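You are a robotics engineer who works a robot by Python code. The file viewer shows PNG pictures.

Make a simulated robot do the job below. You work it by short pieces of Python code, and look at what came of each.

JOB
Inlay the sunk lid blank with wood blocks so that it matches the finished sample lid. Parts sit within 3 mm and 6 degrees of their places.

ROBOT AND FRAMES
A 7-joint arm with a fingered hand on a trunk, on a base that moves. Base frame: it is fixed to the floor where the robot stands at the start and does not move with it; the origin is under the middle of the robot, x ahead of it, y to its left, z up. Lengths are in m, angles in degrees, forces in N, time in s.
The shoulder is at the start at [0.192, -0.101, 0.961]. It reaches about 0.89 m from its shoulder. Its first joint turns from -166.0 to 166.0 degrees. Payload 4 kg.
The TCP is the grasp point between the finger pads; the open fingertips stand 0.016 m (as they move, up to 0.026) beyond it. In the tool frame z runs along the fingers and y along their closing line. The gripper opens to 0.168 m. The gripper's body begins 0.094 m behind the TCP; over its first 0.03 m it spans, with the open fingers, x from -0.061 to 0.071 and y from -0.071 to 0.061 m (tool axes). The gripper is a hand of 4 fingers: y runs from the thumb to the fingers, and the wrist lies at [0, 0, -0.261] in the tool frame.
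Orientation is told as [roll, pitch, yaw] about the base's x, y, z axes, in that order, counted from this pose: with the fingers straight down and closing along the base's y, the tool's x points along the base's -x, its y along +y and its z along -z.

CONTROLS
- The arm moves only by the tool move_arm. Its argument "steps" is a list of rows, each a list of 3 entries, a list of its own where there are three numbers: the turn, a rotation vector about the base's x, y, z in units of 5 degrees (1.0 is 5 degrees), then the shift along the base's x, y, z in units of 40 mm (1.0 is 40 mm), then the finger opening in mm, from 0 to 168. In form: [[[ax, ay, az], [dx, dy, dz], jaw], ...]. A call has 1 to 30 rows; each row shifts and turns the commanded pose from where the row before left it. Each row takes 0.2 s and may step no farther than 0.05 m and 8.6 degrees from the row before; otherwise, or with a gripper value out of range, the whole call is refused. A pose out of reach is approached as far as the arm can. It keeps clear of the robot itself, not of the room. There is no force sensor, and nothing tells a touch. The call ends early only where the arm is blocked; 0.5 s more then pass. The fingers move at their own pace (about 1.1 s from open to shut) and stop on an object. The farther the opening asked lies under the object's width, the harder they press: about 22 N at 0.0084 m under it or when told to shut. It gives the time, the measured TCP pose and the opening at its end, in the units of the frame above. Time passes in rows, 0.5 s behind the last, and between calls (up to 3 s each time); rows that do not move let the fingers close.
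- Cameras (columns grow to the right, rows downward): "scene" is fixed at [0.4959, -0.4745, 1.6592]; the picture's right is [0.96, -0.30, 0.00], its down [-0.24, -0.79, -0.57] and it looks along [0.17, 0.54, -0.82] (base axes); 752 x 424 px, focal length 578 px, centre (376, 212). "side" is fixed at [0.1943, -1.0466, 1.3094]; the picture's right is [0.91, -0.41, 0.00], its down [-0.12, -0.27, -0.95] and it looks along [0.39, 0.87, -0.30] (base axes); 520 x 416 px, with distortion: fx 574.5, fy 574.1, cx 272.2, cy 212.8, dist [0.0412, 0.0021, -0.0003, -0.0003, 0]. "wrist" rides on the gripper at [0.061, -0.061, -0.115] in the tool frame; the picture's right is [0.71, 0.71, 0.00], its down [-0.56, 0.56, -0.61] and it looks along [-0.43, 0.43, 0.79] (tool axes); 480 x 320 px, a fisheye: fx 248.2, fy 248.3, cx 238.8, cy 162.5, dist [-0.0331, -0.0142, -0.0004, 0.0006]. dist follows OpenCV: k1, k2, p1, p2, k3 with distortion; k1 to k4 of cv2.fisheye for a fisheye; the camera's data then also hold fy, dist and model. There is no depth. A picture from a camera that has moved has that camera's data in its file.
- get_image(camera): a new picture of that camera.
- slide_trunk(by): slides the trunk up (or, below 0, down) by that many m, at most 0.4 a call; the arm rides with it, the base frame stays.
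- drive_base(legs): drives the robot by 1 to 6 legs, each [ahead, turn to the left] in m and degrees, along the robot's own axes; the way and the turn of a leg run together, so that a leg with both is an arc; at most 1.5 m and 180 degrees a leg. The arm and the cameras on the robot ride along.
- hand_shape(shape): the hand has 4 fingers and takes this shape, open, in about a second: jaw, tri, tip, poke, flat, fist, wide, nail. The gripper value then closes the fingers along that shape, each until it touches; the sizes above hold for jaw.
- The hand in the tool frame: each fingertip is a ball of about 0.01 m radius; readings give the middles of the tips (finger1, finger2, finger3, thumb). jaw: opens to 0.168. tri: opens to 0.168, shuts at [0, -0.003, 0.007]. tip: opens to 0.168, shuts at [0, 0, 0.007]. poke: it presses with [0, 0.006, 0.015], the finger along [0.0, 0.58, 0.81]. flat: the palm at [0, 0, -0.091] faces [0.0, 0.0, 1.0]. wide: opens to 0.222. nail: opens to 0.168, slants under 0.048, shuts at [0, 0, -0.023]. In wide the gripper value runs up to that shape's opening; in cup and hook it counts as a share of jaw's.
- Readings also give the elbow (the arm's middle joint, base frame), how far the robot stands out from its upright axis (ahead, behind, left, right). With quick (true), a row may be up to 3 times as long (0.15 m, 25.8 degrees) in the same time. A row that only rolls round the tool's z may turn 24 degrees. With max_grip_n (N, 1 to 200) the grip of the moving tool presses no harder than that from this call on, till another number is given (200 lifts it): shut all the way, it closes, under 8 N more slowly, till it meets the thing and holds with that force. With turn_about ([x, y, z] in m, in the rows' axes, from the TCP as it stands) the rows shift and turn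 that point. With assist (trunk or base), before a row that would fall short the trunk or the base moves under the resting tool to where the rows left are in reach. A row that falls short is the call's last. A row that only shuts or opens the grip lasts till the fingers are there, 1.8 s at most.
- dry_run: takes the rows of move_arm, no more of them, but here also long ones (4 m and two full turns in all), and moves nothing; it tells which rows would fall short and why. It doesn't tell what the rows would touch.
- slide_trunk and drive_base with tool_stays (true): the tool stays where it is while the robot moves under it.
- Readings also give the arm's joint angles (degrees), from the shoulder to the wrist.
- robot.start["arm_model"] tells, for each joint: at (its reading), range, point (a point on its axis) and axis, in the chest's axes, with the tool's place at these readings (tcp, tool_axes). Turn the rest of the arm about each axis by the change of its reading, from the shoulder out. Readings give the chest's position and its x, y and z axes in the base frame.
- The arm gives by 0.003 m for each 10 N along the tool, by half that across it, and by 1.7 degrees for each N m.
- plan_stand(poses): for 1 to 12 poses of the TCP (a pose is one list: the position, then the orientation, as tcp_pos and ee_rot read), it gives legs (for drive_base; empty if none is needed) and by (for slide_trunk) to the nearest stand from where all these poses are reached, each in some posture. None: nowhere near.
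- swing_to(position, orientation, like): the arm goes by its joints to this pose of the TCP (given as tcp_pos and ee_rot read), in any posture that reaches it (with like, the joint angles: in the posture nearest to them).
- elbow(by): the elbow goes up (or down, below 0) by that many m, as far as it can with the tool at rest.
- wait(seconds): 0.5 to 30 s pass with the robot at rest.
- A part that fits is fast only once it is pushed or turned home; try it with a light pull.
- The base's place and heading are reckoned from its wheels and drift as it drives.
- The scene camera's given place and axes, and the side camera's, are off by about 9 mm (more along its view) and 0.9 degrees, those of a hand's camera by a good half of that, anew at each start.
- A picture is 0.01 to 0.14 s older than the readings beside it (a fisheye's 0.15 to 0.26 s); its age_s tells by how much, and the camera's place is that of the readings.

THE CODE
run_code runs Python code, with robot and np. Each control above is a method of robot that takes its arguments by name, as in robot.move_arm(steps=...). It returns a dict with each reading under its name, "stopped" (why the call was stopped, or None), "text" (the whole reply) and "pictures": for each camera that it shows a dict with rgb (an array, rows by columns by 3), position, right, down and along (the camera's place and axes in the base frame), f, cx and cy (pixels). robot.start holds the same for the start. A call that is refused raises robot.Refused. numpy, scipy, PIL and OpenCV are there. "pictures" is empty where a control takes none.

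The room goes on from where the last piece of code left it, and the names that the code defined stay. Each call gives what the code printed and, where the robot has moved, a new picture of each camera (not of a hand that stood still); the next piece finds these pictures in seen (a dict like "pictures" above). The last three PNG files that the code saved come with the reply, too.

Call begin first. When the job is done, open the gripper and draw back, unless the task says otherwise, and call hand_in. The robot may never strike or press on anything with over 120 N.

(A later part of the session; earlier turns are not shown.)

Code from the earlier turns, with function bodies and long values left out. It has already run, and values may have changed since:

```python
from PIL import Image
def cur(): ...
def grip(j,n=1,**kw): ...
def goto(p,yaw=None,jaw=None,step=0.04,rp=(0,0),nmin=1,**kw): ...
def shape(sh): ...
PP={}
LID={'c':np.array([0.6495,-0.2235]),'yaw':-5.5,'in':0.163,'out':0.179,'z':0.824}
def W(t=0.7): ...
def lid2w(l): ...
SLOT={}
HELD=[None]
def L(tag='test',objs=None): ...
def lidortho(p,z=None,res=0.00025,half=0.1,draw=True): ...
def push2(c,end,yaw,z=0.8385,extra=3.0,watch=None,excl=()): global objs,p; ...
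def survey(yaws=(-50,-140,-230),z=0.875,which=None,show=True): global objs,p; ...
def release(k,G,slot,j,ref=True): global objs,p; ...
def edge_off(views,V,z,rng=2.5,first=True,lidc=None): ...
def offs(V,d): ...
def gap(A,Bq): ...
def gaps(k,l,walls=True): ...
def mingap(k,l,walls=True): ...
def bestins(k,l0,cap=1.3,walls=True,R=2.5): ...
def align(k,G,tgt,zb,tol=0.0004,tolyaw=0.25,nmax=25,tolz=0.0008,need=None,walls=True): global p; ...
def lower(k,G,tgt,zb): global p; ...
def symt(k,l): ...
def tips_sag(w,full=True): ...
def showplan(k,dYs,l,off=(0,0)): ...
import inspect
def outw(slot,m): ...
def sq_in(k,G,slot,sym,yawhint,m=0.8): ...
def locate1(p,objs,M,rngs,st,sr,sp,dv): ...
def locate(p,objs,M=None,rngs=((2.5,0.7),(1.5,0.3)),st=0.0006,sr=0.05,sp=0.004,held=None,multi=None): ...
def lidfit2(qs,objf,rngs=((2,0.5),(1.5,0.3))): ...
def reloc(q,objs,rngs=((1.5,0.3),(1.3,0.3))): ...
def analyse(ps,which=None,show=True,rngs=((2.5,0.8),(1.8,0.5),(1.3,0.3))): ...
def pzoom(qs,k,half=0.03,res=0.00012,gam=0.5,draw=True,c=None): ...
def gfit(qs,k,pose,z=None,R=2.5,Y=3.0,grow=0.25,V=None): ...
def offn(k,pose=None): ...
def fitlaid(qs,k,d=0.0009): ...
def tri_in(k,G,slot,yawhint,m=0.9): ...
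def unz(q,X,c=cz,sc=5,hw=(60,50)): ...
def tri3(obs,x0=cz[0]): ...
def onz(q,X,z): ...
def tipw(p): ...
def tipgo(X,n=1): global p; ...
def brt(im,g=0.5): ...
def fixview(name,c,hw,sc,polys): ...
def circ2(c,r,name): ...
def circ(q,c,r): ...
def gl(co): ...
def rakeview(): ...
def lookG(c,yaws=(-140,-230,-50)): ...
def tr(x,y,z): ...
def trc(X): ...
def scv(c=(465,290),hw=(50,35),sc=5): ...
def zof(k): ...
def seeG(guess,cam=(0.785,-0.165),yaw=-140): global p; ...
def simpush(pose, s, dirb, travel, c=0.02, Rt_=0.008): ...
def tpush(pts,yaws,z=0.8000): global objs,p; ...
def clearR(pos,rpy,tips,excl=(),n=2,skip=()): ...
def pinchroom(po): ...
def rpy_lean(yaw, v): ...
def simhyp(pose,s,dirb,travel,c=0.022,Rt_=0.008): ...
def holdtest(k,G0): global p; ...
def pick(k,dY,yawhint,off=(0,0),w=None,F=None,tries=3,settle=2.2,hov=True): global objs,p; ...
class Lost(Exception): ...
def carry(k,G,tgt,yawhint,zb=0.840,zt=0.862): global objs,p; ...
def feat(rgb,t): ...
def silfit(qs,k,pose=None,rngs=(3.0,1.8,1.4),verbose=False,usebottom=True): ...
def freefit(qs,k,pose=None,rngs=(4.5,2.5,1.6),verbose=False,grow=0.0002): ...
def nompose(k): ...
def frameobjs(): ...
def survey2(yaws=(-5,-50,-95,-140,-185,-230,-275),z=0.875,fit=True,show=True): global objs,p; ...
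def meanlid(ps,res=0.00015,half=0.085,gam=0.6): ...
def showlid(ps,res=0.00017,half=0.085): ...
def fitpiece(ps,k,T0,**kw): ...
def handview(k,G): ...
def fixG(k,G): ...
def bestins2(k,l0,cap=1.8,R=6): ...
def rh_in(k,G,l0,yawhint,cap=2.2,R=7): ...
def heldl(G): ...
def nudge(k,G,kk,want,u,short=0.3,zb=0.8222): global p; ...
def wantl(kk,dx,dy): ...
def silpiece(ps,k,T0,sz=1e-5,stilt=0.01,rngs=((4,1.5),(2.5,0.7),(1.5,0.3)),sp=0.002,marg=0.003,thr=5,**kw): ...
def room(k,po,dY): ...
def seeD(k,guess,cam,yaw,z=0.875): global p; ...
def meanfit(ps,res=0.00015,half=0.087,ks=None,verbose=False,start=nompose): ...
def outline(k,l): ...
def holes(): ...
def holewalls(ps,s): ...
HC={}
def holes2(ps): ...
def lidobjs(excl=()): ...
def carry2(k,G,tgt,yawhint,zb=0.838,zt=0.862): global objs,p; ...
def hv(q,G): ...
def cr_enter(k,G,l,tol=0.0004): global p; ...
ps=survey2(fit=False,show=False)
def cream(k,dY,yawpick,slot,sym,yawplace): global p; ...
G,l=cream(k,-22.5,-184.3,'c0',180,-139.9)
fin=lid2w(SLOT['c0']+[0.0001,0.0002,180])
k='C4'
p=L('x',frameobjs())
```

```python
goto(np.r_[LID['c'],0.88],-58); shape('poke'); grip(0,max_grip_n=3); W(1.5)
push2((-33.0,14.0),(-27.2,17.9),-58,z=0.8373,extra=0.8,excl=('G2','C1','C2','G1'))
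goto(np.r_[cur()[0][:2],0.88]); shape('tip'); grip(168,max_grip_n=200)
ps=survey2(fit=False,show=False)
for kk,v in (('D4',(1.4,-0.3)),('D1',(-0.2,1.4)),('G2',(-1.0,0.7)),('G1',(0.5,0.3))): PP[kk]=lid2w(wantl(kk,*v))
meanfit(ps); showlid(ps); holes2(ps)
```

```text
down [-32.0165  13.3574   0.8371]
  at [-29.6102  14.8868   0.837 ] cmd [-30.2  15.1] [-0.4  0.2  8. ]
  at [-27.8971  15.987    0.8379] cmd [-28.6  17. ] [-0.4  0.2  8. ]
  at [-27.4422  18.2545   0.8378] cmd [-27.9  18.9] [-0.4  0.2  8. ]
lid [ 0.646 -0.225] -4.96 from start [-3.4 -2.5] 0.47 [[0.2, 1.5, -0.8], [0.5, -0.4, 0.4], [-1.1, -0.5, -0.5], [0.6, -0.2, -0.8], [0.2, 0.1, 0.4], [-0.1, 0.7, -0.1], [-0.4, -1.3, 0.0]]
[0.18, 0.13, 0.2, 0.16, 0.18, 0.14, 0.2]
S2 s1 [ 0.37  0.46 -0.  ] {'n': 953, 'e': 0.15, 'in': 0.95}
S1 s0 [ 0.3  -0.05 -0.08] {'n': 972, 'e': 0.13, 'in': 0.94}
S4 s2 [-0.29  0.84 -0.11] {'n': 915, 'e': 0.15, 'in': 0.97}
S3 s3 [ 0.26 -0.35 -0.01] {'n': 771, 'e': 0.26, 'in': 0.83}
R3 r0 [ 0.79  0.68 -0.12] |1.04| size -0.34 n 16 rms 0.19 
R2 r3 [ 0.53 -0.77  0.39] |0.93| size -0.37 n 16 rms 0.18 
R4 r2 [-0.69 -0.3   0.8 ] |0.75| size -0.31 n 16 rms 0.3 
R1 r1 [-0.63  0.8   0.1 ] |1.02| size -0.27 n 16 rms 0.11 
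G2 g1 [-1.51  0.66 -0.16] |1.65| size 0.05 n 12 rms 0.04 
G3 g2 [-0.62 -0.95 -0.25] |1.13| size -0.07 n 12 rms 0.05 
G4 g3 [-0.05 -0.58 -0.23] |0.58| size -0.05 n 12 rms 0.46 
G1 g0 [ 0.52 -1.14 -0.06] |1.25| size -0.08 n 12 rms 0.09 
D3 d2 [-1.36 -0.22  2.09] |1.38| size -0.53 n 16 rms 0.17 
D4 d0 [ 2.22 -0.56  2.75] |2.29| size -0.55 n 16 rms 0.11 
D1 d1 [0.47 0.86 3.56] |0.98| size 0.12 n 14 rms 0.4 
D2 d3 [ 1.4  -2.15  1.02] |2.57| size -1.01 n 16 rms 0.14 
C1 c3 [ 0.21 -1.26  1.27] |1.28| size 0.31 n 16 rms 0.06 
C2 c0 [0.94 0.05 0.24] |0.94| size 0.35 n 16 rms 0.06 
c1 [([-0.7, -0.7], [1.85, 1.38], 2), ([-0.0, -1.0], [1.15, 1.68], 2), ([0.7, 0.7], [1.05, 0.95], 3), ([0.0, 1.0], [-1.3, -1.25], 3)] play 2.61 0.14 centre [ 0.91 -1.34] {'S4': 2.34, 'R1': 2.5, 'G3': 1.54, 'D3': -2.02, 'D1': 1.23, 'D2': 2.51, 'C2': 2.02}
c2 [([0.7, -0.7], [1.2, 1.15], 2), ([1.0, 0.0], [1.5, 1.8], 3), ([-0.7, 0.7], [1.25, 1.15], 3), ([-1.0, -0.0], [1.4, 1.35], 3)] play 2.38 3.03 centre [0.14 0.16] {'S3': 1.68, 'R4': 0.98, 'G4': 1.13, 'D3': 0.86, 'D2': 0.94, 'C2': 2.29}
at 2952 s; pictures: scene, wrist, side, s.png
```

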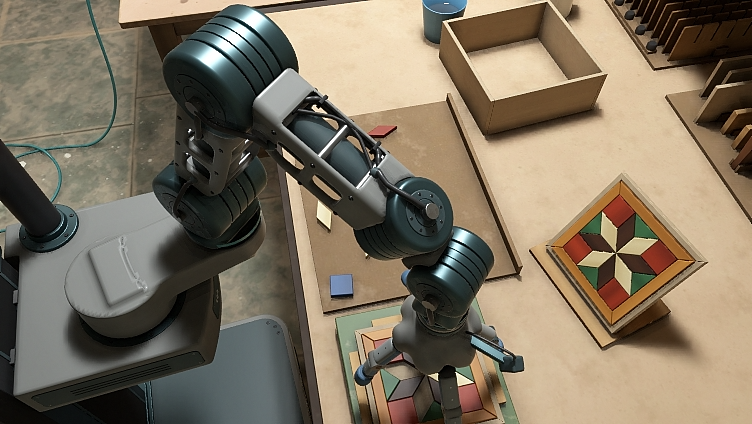

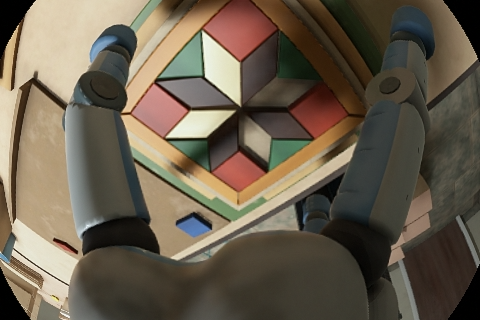

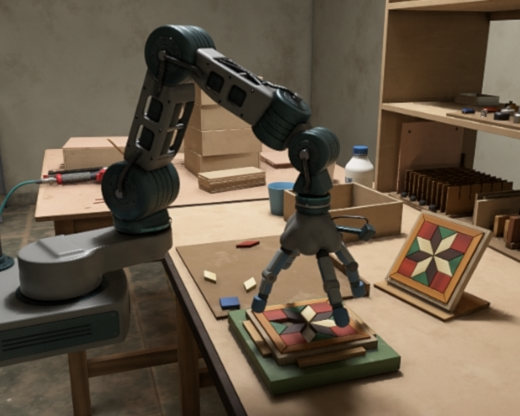

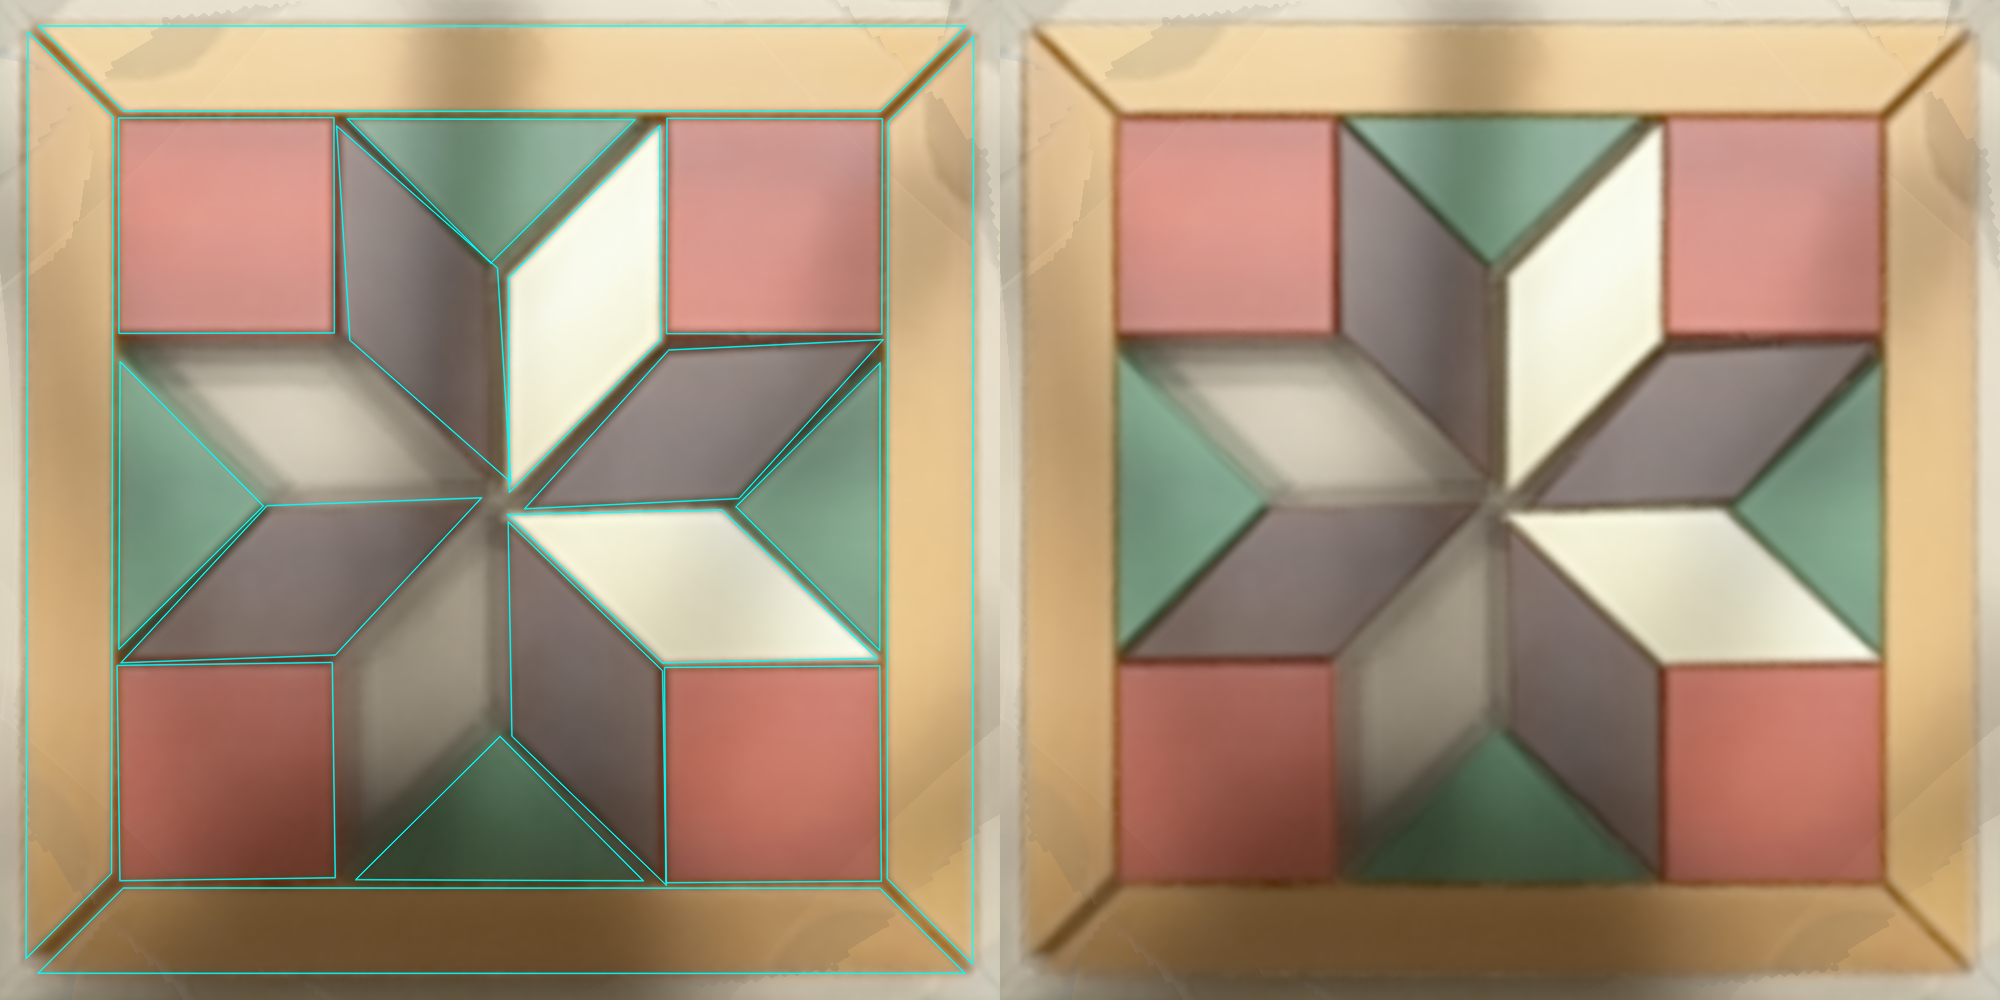

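```python
HC['c1']=SLOT['c1']+[-0.0005,0.0001,0]
for kk,v in (('D1',(-0.7,1.3)),('D3',(-1.3,-0.6))): PP[kk]=lid2w(wantl(kk,*v))
k='C3'; G,l=cream(k,-22.5,-108.1,'c2',0,-139.9)
if G is not None: G1=cr_enter(k,G,l)
```

```text
C3 moved [ 0.03 -0.79 -0.89] {'n': 56, 'e': 0.27, 'in': 0.84}
[-69.8, 80.0, 6.0, 137.3, 0.1, 36.5, 7.8]
 down [ 0.7 -0.6 12.6] w 14.6 r [124.4  16.1 123.9  16. ] z [-13.3   6.  -13.    5.5] t 2972.4
 moved in closing (piece axes) [0.32 0.23] -0.72
 shut [-0.32  0.52 15.1 ] yaw 158.27 tilt [0.2 0.3] w 4.5 r [107.4  11.9 106.8  13.4] z [-0.4  7.3 -0.7  7.8] t 2975.4
 lift [0.574  0.1102 0.823 ] [-0.14  0.51 15.1 ] yaw 158.52 tilt [0.2 0.3] {'n': 37, 'e': 0.18, 'in': 0.78} w 4.2 r [107.4  11.9 106.8  13.4] z [-0.4  7.3 -0.4  7.8] t 2977.2 HELD
 test [-0.23  0.5  15.1 ] yaw 158.45 tilt [0.2 0.3] {'n': 38, 'e': 0.21, 'in': 0.76} w 4.2 r [107.4  11.9 106.8  13.4] z [-0.4  7.3 -0.4  7.8] t 2980.9 OK
 fixG [-0.07  0.34 14.7 ] yaw 158.46 tilt [0.2 0.3] {'n': 38, 'e': 0.26, 'in': 0.79}
w 4.2 r [107.4  11.9 106.8  13.4] z [-0.4  7.3 -0.4  7.8] t 2996.9
   [ 1.19 -0.32 14.7 ] yaw 157.06 tilt [0.2 0.3] {'n': 33, 'e': 0.11, 'in': 0.88}
   [ 1.51 -0.3  14.7 ] yaw 157.16 tilt [0.2 0.3] {'n': 32, 'e': 0.11, 'in': 0.84}
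   [ 1.07 -0.36 14.7 ] yaw 157.68 tilt [0.2 0.3] {'n': 38, 'e': 0.15, 'in': 0.97}
   [ 1.01 -0.33 14.7 ] yaw 157.83 tilt [0.2 0.3] {'n': 38, 'e': 0.25, 'in': 0.97}
   [ 1.01 -0.26 14.7 ] yaw 157.54 tilt [0.2 0.3] {'n': 37, 'e': 0.15, 'in': 0.92}
   [ 1.1  -0.29 14.69] yaw 157.66 tilt [0.2 0.3] {'n': 38, 'e': 0.16, 'in': 1.0}
 mean picture [ 1.1  -0.38 14.69] yaw 157.72 tilt [0.2 0.3] {'n': 38, 'e': 0.2, 'in': 0.92}
align 10 [-0.27  0.17  0.22] bottom 0.8301 {'S3': 1.81, 'R4': 0.83, 'G4': 1.32, 'D3': 0.29, 'D1': 2.6, 'D2': 1.31, 'C1': 1.15, 'C2': 2.24} 279 0.26
lower 0.827 bottom 0.8278 err [-0.3   0.25  0.16] seen [-0.15  0.2   0.13] {'n': 38, 'e': 0.19, 'in': 0.84} {'S3': 1.9, 'R4': 0.76, 'G4': 1.43, 'D3': 0.24, 'D1': 2.53, 'D2': 1.32, 'C1': 1.15, 'C2': 2.18}
[ 1.17 -0.24 14.69] yaw 157.75 tilt [0.2 0.3] w 4.2 r [107.4  11.9 106.8  13.4] z [-0.4  7.3 -0.4  7.8] t 3009.9
at 3010 s; pictures: scene, wrist, side, y.png, z.png
```

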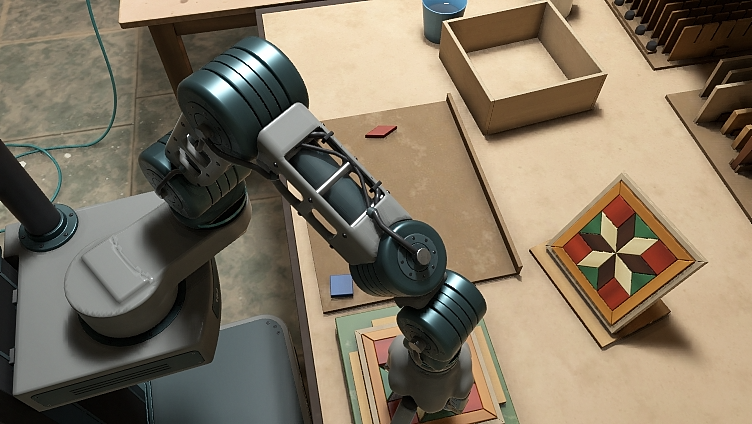

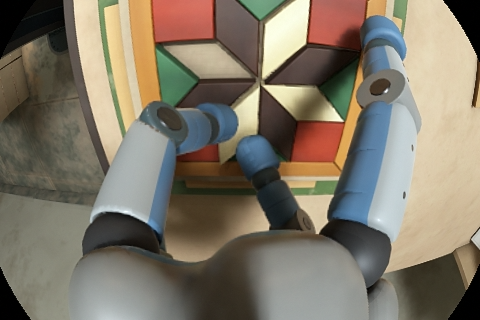

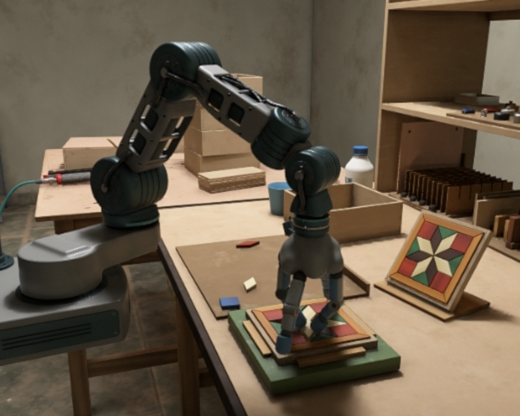

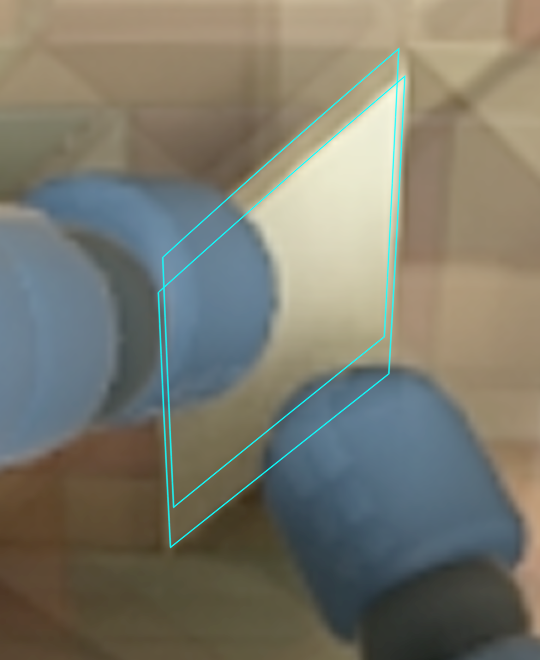

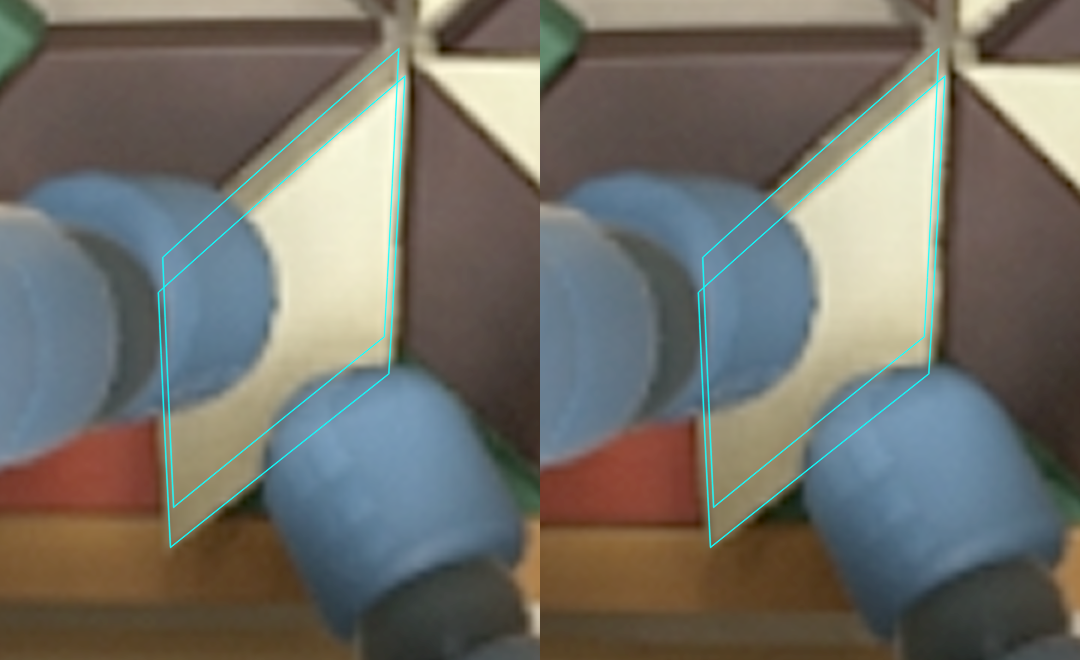

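```python
import inspect
fin=lid2w(SLOT['c2']+[0.0001,0,0])
print(k,G,fin)
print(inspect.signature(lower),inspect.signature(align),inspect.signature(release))
r=lower(k,G,fin,0.8260)
print(r)
```

```text
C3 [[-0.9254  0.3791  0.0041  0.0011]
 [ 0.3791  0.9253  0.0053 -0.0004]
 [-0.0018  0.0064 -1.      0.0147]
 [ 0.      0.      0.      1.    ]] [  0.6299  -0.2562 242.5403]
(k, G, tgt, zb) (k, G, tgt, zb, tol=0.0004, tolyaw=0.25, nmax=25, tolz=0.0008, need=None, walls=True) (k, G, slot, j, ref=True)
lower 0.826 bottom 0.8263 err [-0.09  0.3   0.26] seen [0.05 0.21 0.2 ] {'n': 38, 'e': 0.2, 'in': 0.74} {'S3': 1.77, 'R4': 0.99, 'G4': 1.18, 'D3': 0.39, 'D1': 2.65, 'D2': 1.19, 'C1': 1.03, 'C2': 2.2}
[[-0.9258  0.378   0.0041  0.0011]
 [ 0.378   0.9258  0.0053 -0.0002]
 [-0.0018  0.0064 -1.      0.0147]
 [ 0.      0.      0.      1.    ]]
at 3011 s; pictures: scene, wrist, side
```

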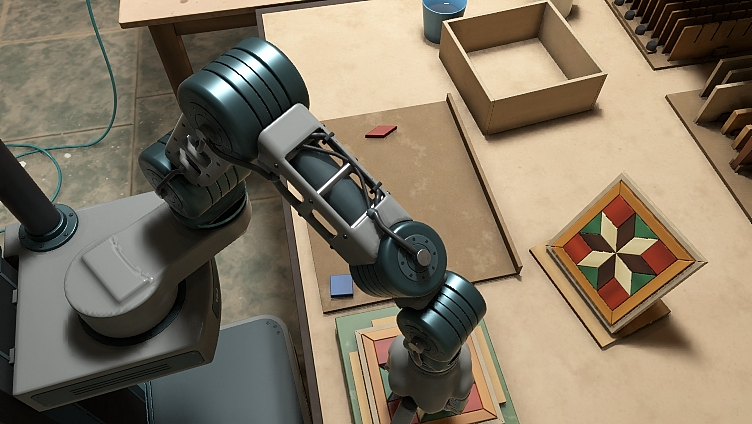

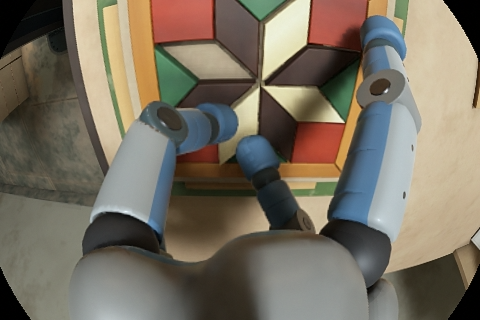

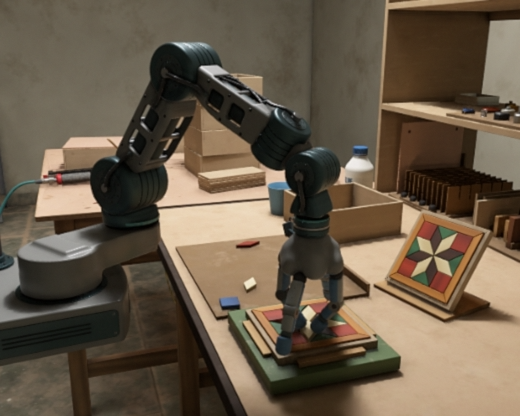

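```python
G=r
r=lower(k,G,fin,0.8225)
print(r)
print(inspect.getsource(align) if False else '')
```

```text
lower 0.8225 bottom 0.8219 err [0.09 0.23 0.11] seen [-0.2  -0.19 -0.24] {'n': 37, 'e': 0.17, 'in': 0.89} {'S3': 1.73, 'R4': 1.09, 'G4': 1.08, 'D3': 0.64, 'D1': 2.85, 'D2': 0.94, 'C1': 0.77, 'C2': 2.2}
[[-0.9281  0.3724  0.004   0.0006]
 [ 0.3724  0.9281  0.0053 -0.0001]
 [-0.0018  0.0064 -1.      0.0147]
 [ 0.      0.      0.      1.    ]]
at 3013 s; pictures: scene, wrist, side
```

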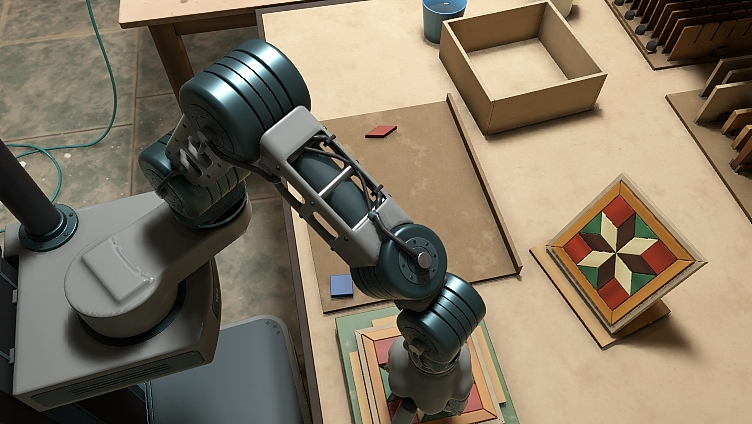

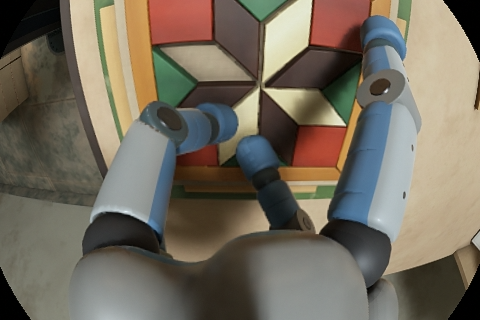

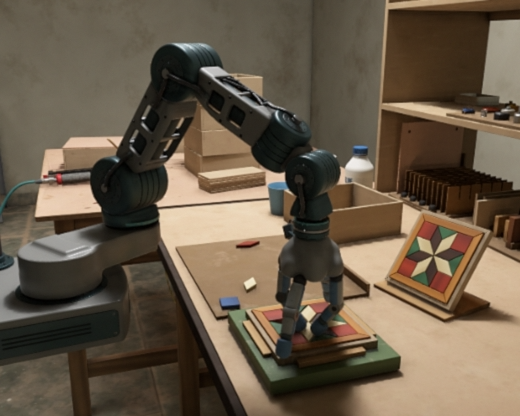

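```python
G=r
print(release(k,G,'c2',16,ref=False))
```

```text
open w 17.0 r [124.   17.1 124.5  18.4] z [-12.2   6.5 -13.5   5.8] t 3015.1
None
at 3018 s; pictures: scene, wrist, side
```

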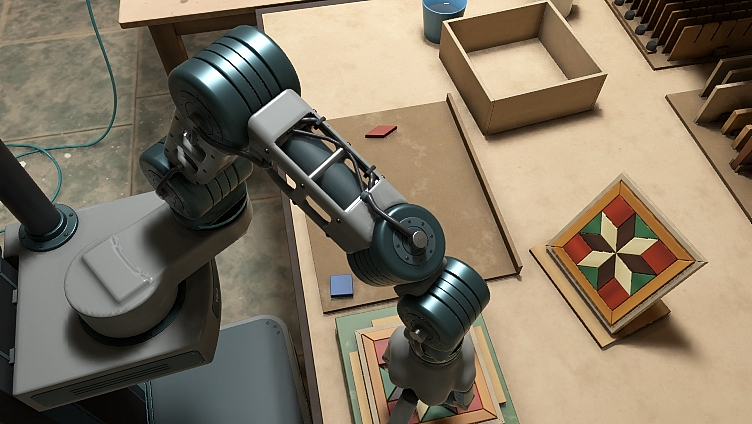

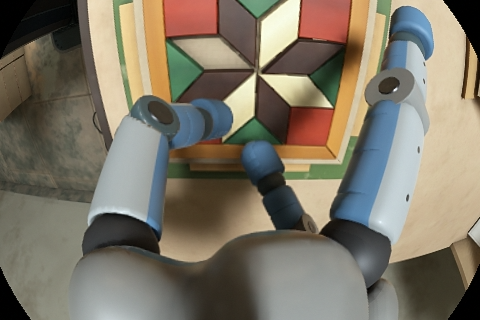

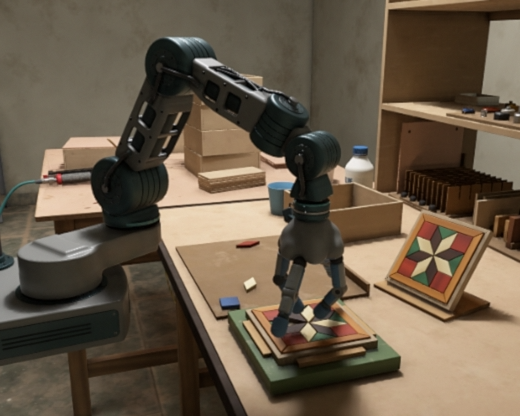

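```python
ps=survey2(fit=False,show=False); meanfit(ps); showlid(ps); holes2(ps)
print(HC, SLOT['c1'])
```

```text
lid [ 0.6463 -0.2248] -4.97 from start [-3.  -2.3] 0.46 [[0.3, -0.9, -0.0], [1.3, -0.3, -0.9], [0.3, -0.6, -0.2], [-0.5, 0.1, 0.8], [-0.6, 0.5, 1.1], [-0.1, 0.9, 0.4], [-0.6, 0.3, 0.8]]
[0.18, 0.15, 0.18, 0.17, 0.2, 0.15, 0.2]
S2 s1 [ 0.34  0.46 -0.02] {'n': 961, 'e': 0.14, 'in': 0.96}
S1 s0 [ 0.29 -0.18 -0.04] {'n': 974, 'e': 0.14, 'in': 0.95}
S4 s2 [-0.29  0.69 -0.14] {'n': 942, 'e': 0.16, 'in': 0.97}
S3 s3 [ 0.36 -0.35 -0.03] {'n': 786, 'e': 0.26, 'in': 0.86}
R3 r0 [ 0.77  0.64 -0.1 ] |1.00| size -0.32 n 16 rms 0.16 
R2 r3 [ 0.52 -0.73  0.13] |0.90| size -0.38 n 16 rms 0.16 
R4 r2 [-0.78 -0.3   0.25] |0.84| size -0.34 n 16 rms 0.14 
R1 r1 [-0.61  0.75  0.12] |0.97| size -0.26 n 16 rms 0.06 
G2 g1 [-1.57  0.64 -0.22] |1.70| size 0.04 n 12 rms 0.03 
G3 g2 [-0.51 -0.74 -0.42] |0.90| size 0.07 n 12 rms 0.18 
G4 g3 [-0.24 -0.47 -0.65] |0.53| size 0.15 n 12 rms 0.27 
G1 g0 [ 0.52 -1.19 -0.11] |1.30| size -0.04 n 12 rms 0.09 
D3 d2 [-1.76 -0.91  0.48] |1.98| size -0.73 n 14 rms 0.08 
D4 d0 [ 2.27 -0.57  2.86] |2.34| size -0.54 n 16 rms 0.14 
D1 d1 [-1.25  1.79  0.52] |2.18| size -0.6 n 16 rms 0.38 
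D2 d3 [ 1.04 -1.67  1.54] |1.97| size -0.76 n 16 rms 0.1 
C1 c3 [ 0.1  -1.21  1.11] |1.21| size 0.31 n 16 rms 0.07 
C2 c0 [ 0.9  -0.02  0.07] |0.90| size 0.33 n 16 rms 0.08 
C3 c2 [-0.15  0.69  0.39] |0.71| size 0.28 n 16 rms 0.07 
c1 [([-0.7, -0.7], [1.93, 1.45], 2), ([-0.0, -1.0], [1.15, 1.63], 2), ([0.7, 0.7], [0.95, 0.8], 3), ([0.0, 1.0], [-1.25, 0.6], 3)] play 2.56 1.06 centre [ 0.28 -0.86] {'S4': 1.7, 'R1': 1.97, 'G3': 1.14, 'D3': 0.02, 'D1': 1.0, 'D2': 2.64, 'C2': 2.01, 'C3': -0.64}
{'c0': array([ 0.0128,  0.0324, 67.5   ]), 'c1': array([ -0.0322,   0.0126, 157.5   ]), 'c2': array([ -0.0133,  -0.0323, 247.5   ]), 'c3': array([  0.0319,  -0.0132, 337.5   ])} [ -0.0324   0.0134 157.5   ]
at 3037 s; pictures: scene, wrist, side, s.png
```

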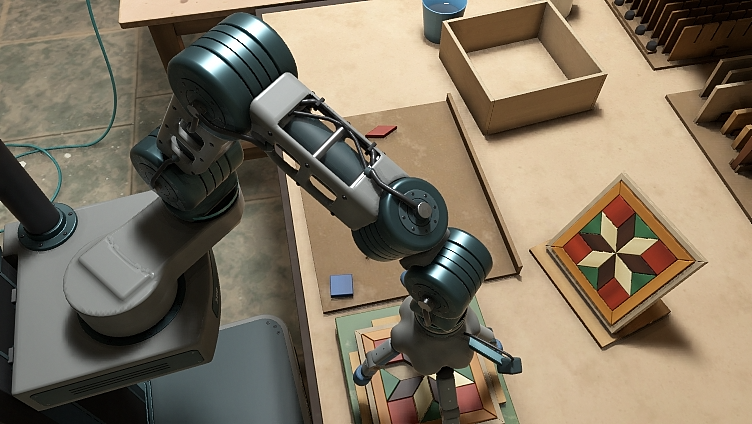

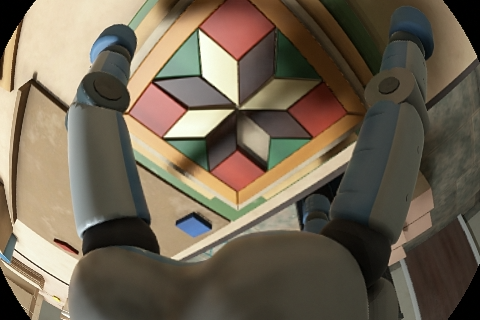

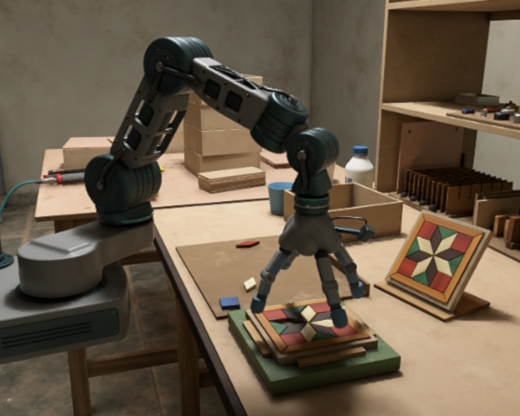

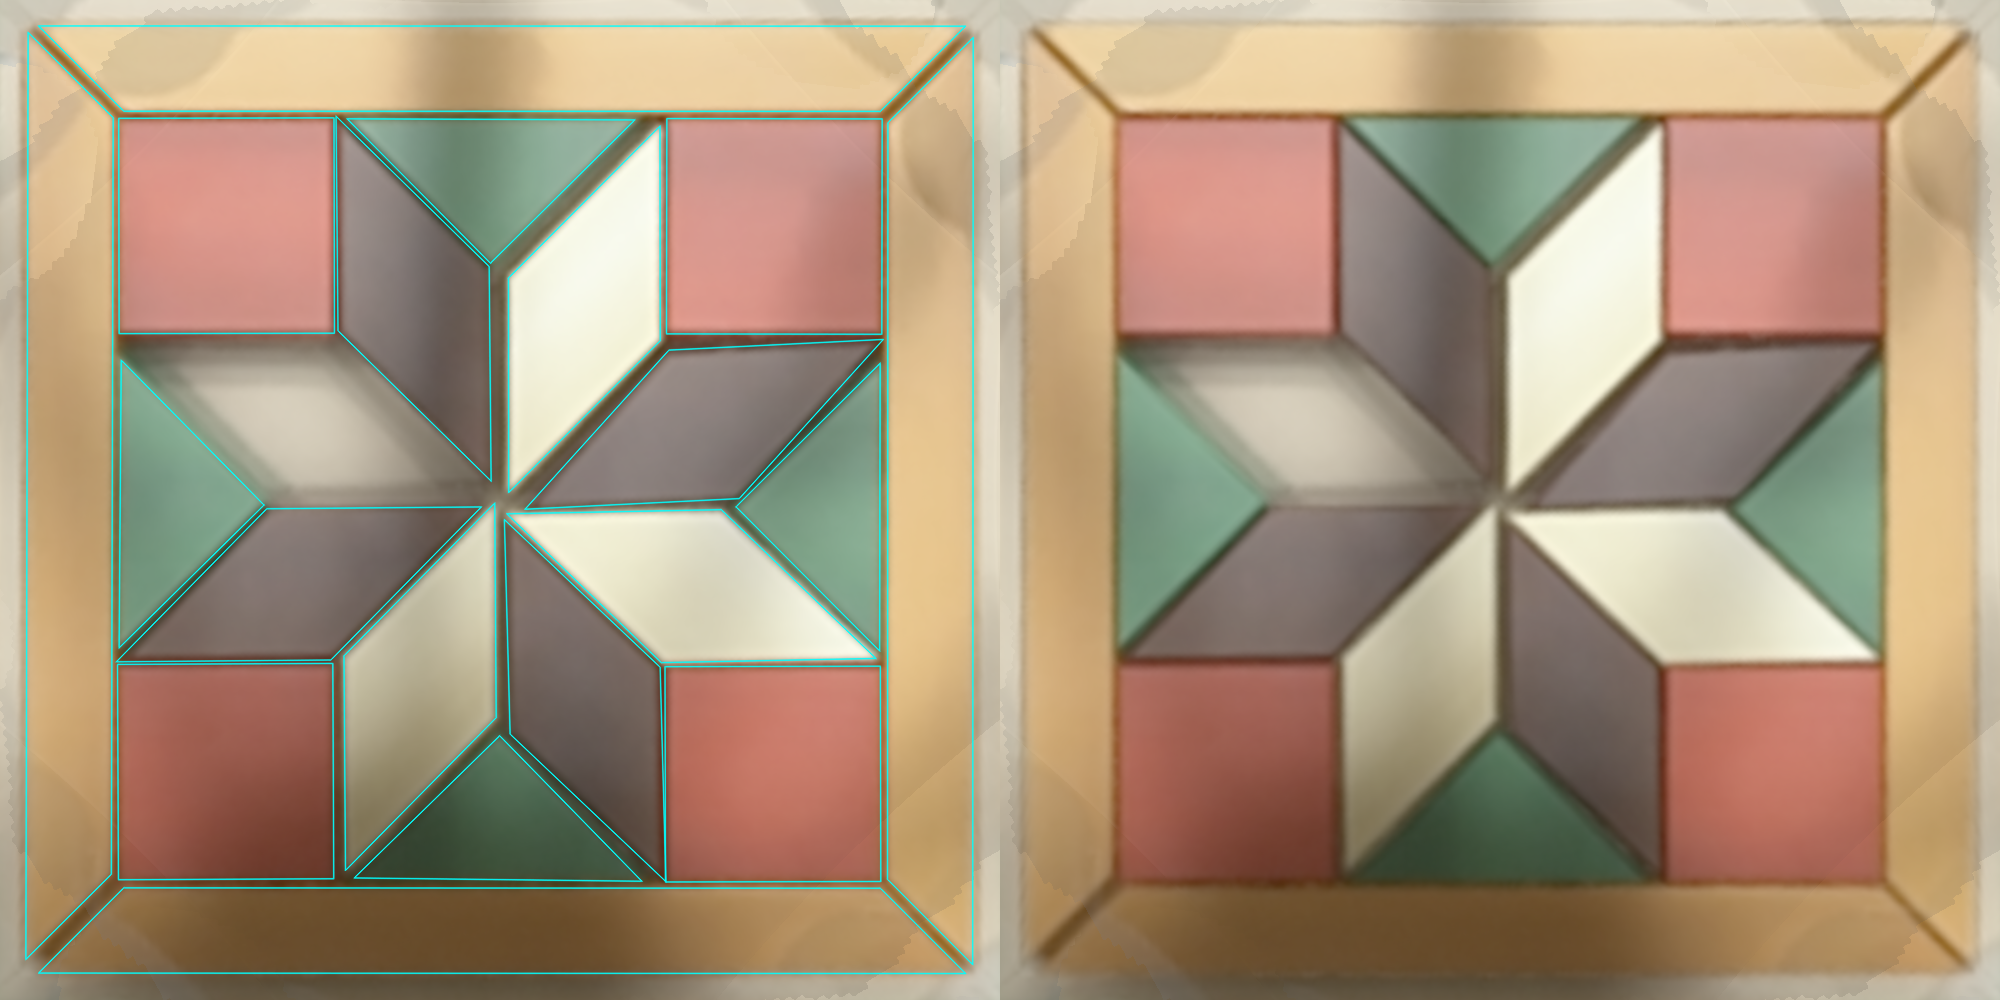

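```python
HC['c1']=SLOT['c1']+np.array([-0.0006,0.0001,0])
k='C4'
try:
    G,l=cream(k,22.5,-101.4,'c1',0,-184.9)
    print(G,l)
except Lost as e:
    print('LOST',e)
```

```text
C4 moved [0.87 0.17 0.36] {'n': 49, 'e': 0.05, 'in': 0.98}
[-64.6, 84.9, 18.1, 120.6, 0.3, 41.2, -9.3]
 down [-0.5 -0.7 13. ] w 13.4 r [124.1  15.8 124.4  16.3] z [-12.7   6.7 -13.1   6.5] t 3064.9
 moved in closing (piece axes) [-0.64  0.41] 0.22
 shut [-0.17 -0.07 15.19] yaw -157.69 tilt [-0.1  0.1] w 5.9 r [107.   12.4 106.7  14.1] z [-0.1  6.9 -0.8  6.7] t 3067.9
 lift [0.6406 0.0324 0.8222] [-0.01  0.4  15.19] yaw -158.13 tilt [-0.1  0.1] {'n': 27, 'e': 0.15, 'in': 1.0} w 5.1 r [107.   12.6 106.7  12.9] z [-0.1  7.  -0.8  7.2] t 3069.7 HELD
 test [ 0.02  0.38 15.19] yaw -158.03 tilt [-0.1  0.1] {'n': 27, 'e': 0.14, 'in': 1.0} w 5.1 r [107.   12.6 106.7  12.9] z [-0.1  7.  -0.8  7.2] t 3073.5 OK
 fixG [ 0.14  0.08 14.7 ] yaw -157.92 tilt [-0.1  0.1] {'n': 27, 'e': 0.16, 'in': 1.0}
w 5.1 r [107.   12.6 106.7  12.9] z [-0.1  7.  -0.8  7.2] t 3086.3
   [ 0.34  0.01 14.7 ] yaw -157.80 tilt [-0.1  0.1] {'n': 27, 'e': 0.08, 'in': 1.0}
   [ 0.32 -0.07 14.7 ] yaw -157.69 tilt [-0.1  0.1] {'n': 27, 'e': 0.09, 'in': 0.93}
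   [ 0.37 -0.02 14.7 ] yaw -157.62 tilt [-0.1  0.1] {'n': 27, 'e': 0.12, 'in': 0.96}
   [ 0.31  0.07 14.7 ] yaw -157.78 tilt [-0.1  0.1] {'n': 25, 'e': 0.08, 'in': 0.96}
   [ 0.32 -0.01 14.7 ] yaw -157.63 tilt [-0.1  0.1] {'n': 27, 'e': 0.11, 'in': 0.96}
 mean picture [ 0.37 -0.02 14.7 ] yaw -157.61 tilt [-0.1  0.1] {'n': 27, 'e': 0.11, 'in': 0.96}
[[-0.9246 -0.3809 -0.001   0.0004]
 [-0.3809  0.9246  0.0017 -0.    ]
 [ 0.0003  0.002  -1.      0.0147]
 [ 0.      0.      0.      1.    ]] [ -0.033    0.0135 157.5   ]
at 3086 s; pictures: scene, wrist, side, y.png
```

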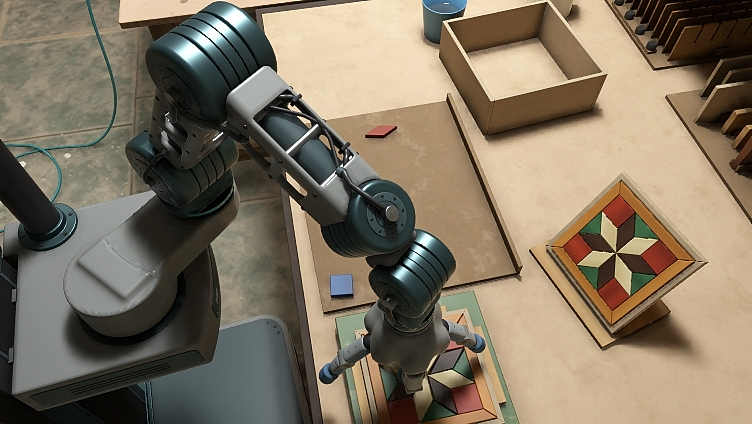

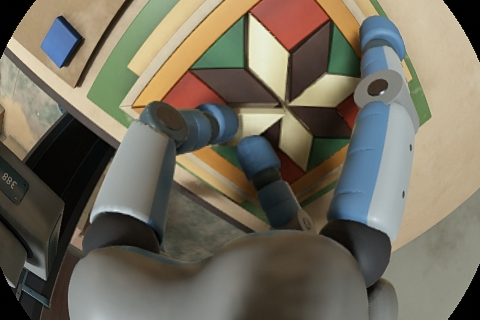

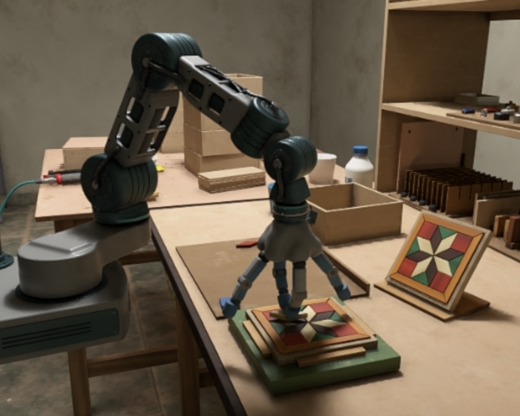

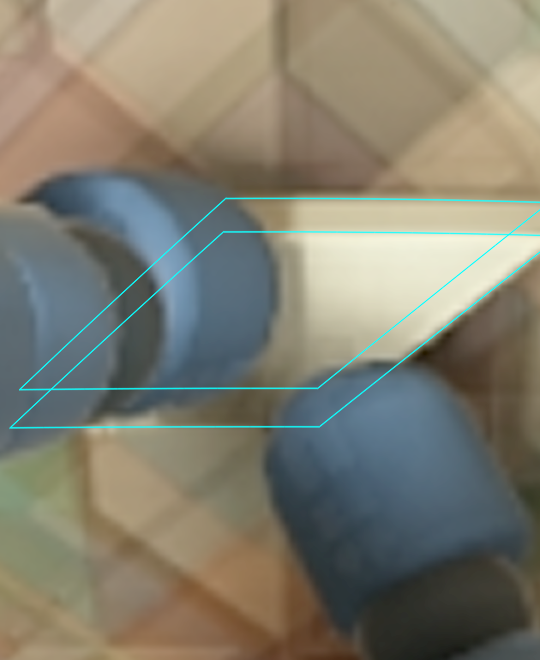

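```python
r=cr_enter(k,G,l)
print(r)
```

```text
align 9 [-0.18  0.06 -0.02] bottom 0.8296 {'S4': 0.64, 'R1': 0.93, 'G3': 1.13, 'D3': 1.03, 'D1': 1.01, 'C2': 2.69, 'C3': 0.83} 309 0.22
lower 0.827 bottom 0.8266 err [-0.07  0.11 -0.03] seen [-0.26  0.11 -0.04] {'n': 27, 'e': 0.11, 'in': 1.0} {'S4': 0.76, 'R1': 0.88, 'G3': 1.25, 'D3': 1.07, 'D1': 0.89, 'C2': 2.58, 'C3': 0.78}
[ 0.18 -0.01 14.7 ] yaw -157.61 tilt [-0.1  0.1] w 5.1 r [107.   12.6 106.7  12.9] z [-0.1  7.  -0.8  7.2] t 3098.4
[[-0.9246 -0.381  -0.001   0.0002]
 [-0.381   0.9246  0.0017 -0.    ]
 [ 0.0003  0.002  -1.      0.0147]
 [ 0.      0.      0.      1.    ]]
at 3098 s; pictures: scene, wrist, side, z.png
```

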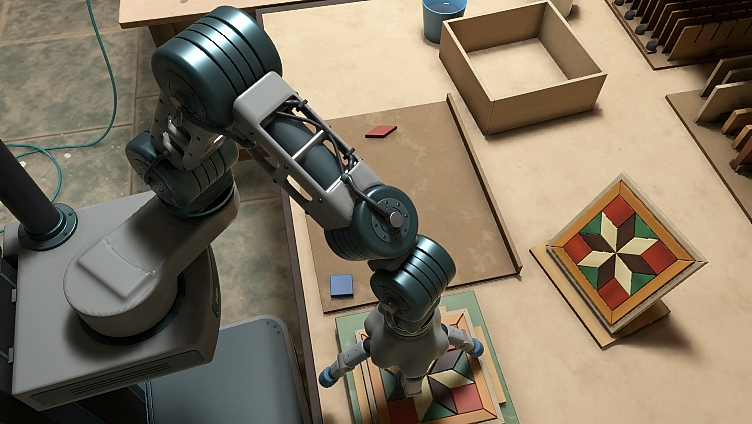

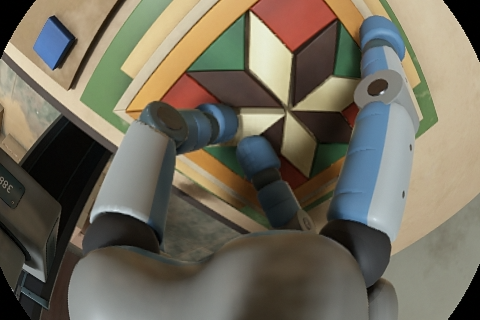

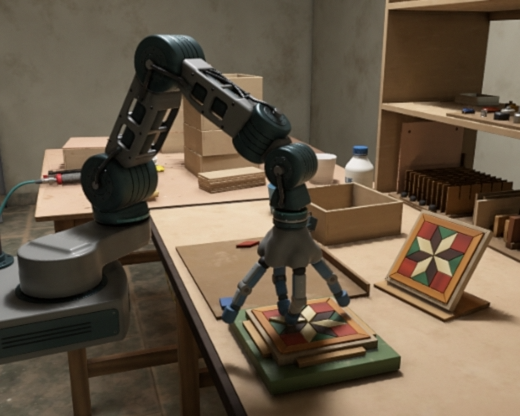

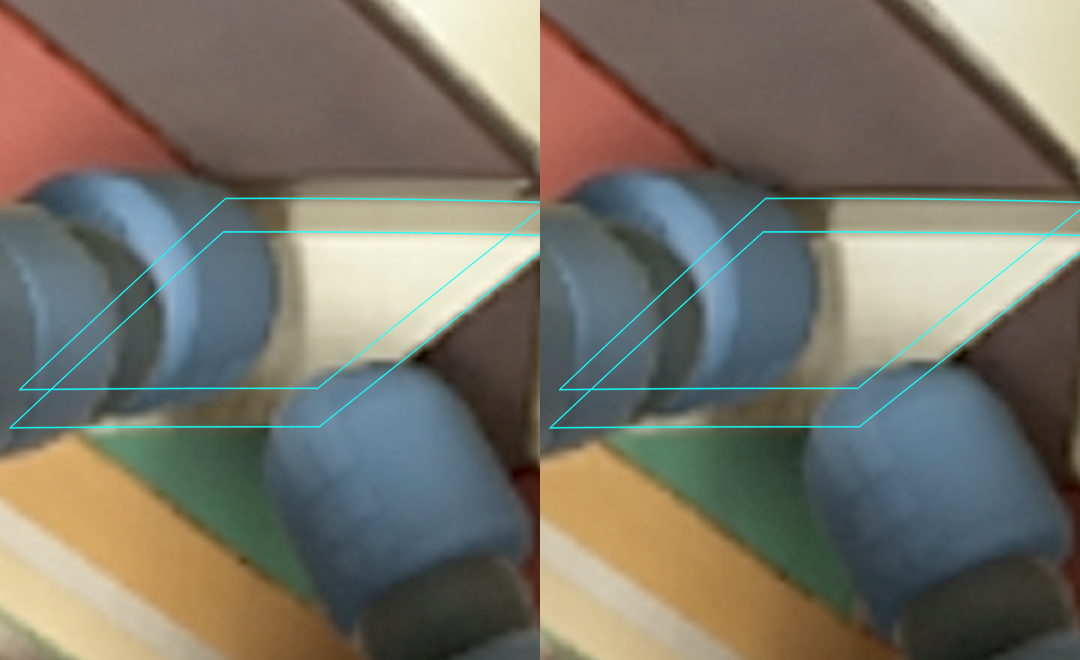

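```python
G=r
fin=lid2w(SLOT['c1']+np.array([-0.0004,0.0001,0]))
G=lower(k,G,fin,0.8224)
print(G)
```

```text
lower 0.8224 bottom 0.8231 err [-0.43  0.14  0.02] seen [-0.67  0.12  0.21] {'n': 27, 'e': 0.14, 'in': 1.0} {'S4': 0.58, 'R1': 0.87, 'G3': 1.13, 'D3': 1.13, 'D1': 0.99, 'C2': 2.73, 'C3': 0.93}
[[-0.9259 -0.3778 -0.001  -0.0001]
 [-0.3778  0.9259  0.0017  0.    ]
 [ 0.0003  0.002  -1.      0.0147]
 [ 0.      0.      0.      1.    ]]
at 3100 s; pictures: scene, wrist, side
```

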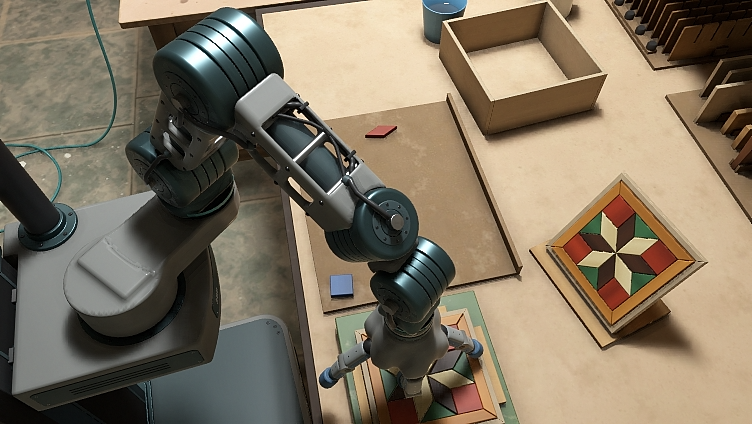

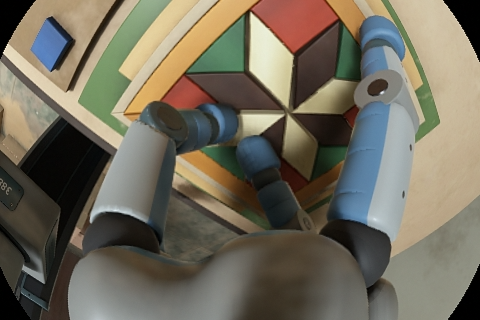

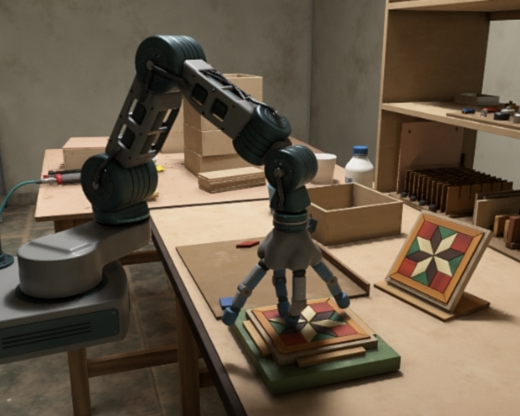

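```python
G=lower(k,G,fin,0.8219)
print(release(k,G,'c1',16,ref=False))
```

```text
lower 0.8219 bottom 0.8219 err [-0.88 -0.85  0.14] seen [-1.09 -0.83  0.16] {'n': 26, 'e': 0.12, 'in': 0.92} {'S4': 0.1, 'R1': 1.92, 'G3': 0.04, 'D3': 0.21, 'D1': 2.03, 'C3': 0.58}
 open w 16.3 r [124.4  18.  123.9  18.4] z [-12.9   6.9 -12.3   6.7] t 3103.5
None
at 3106 s; pictures: scene, wrist, side
```

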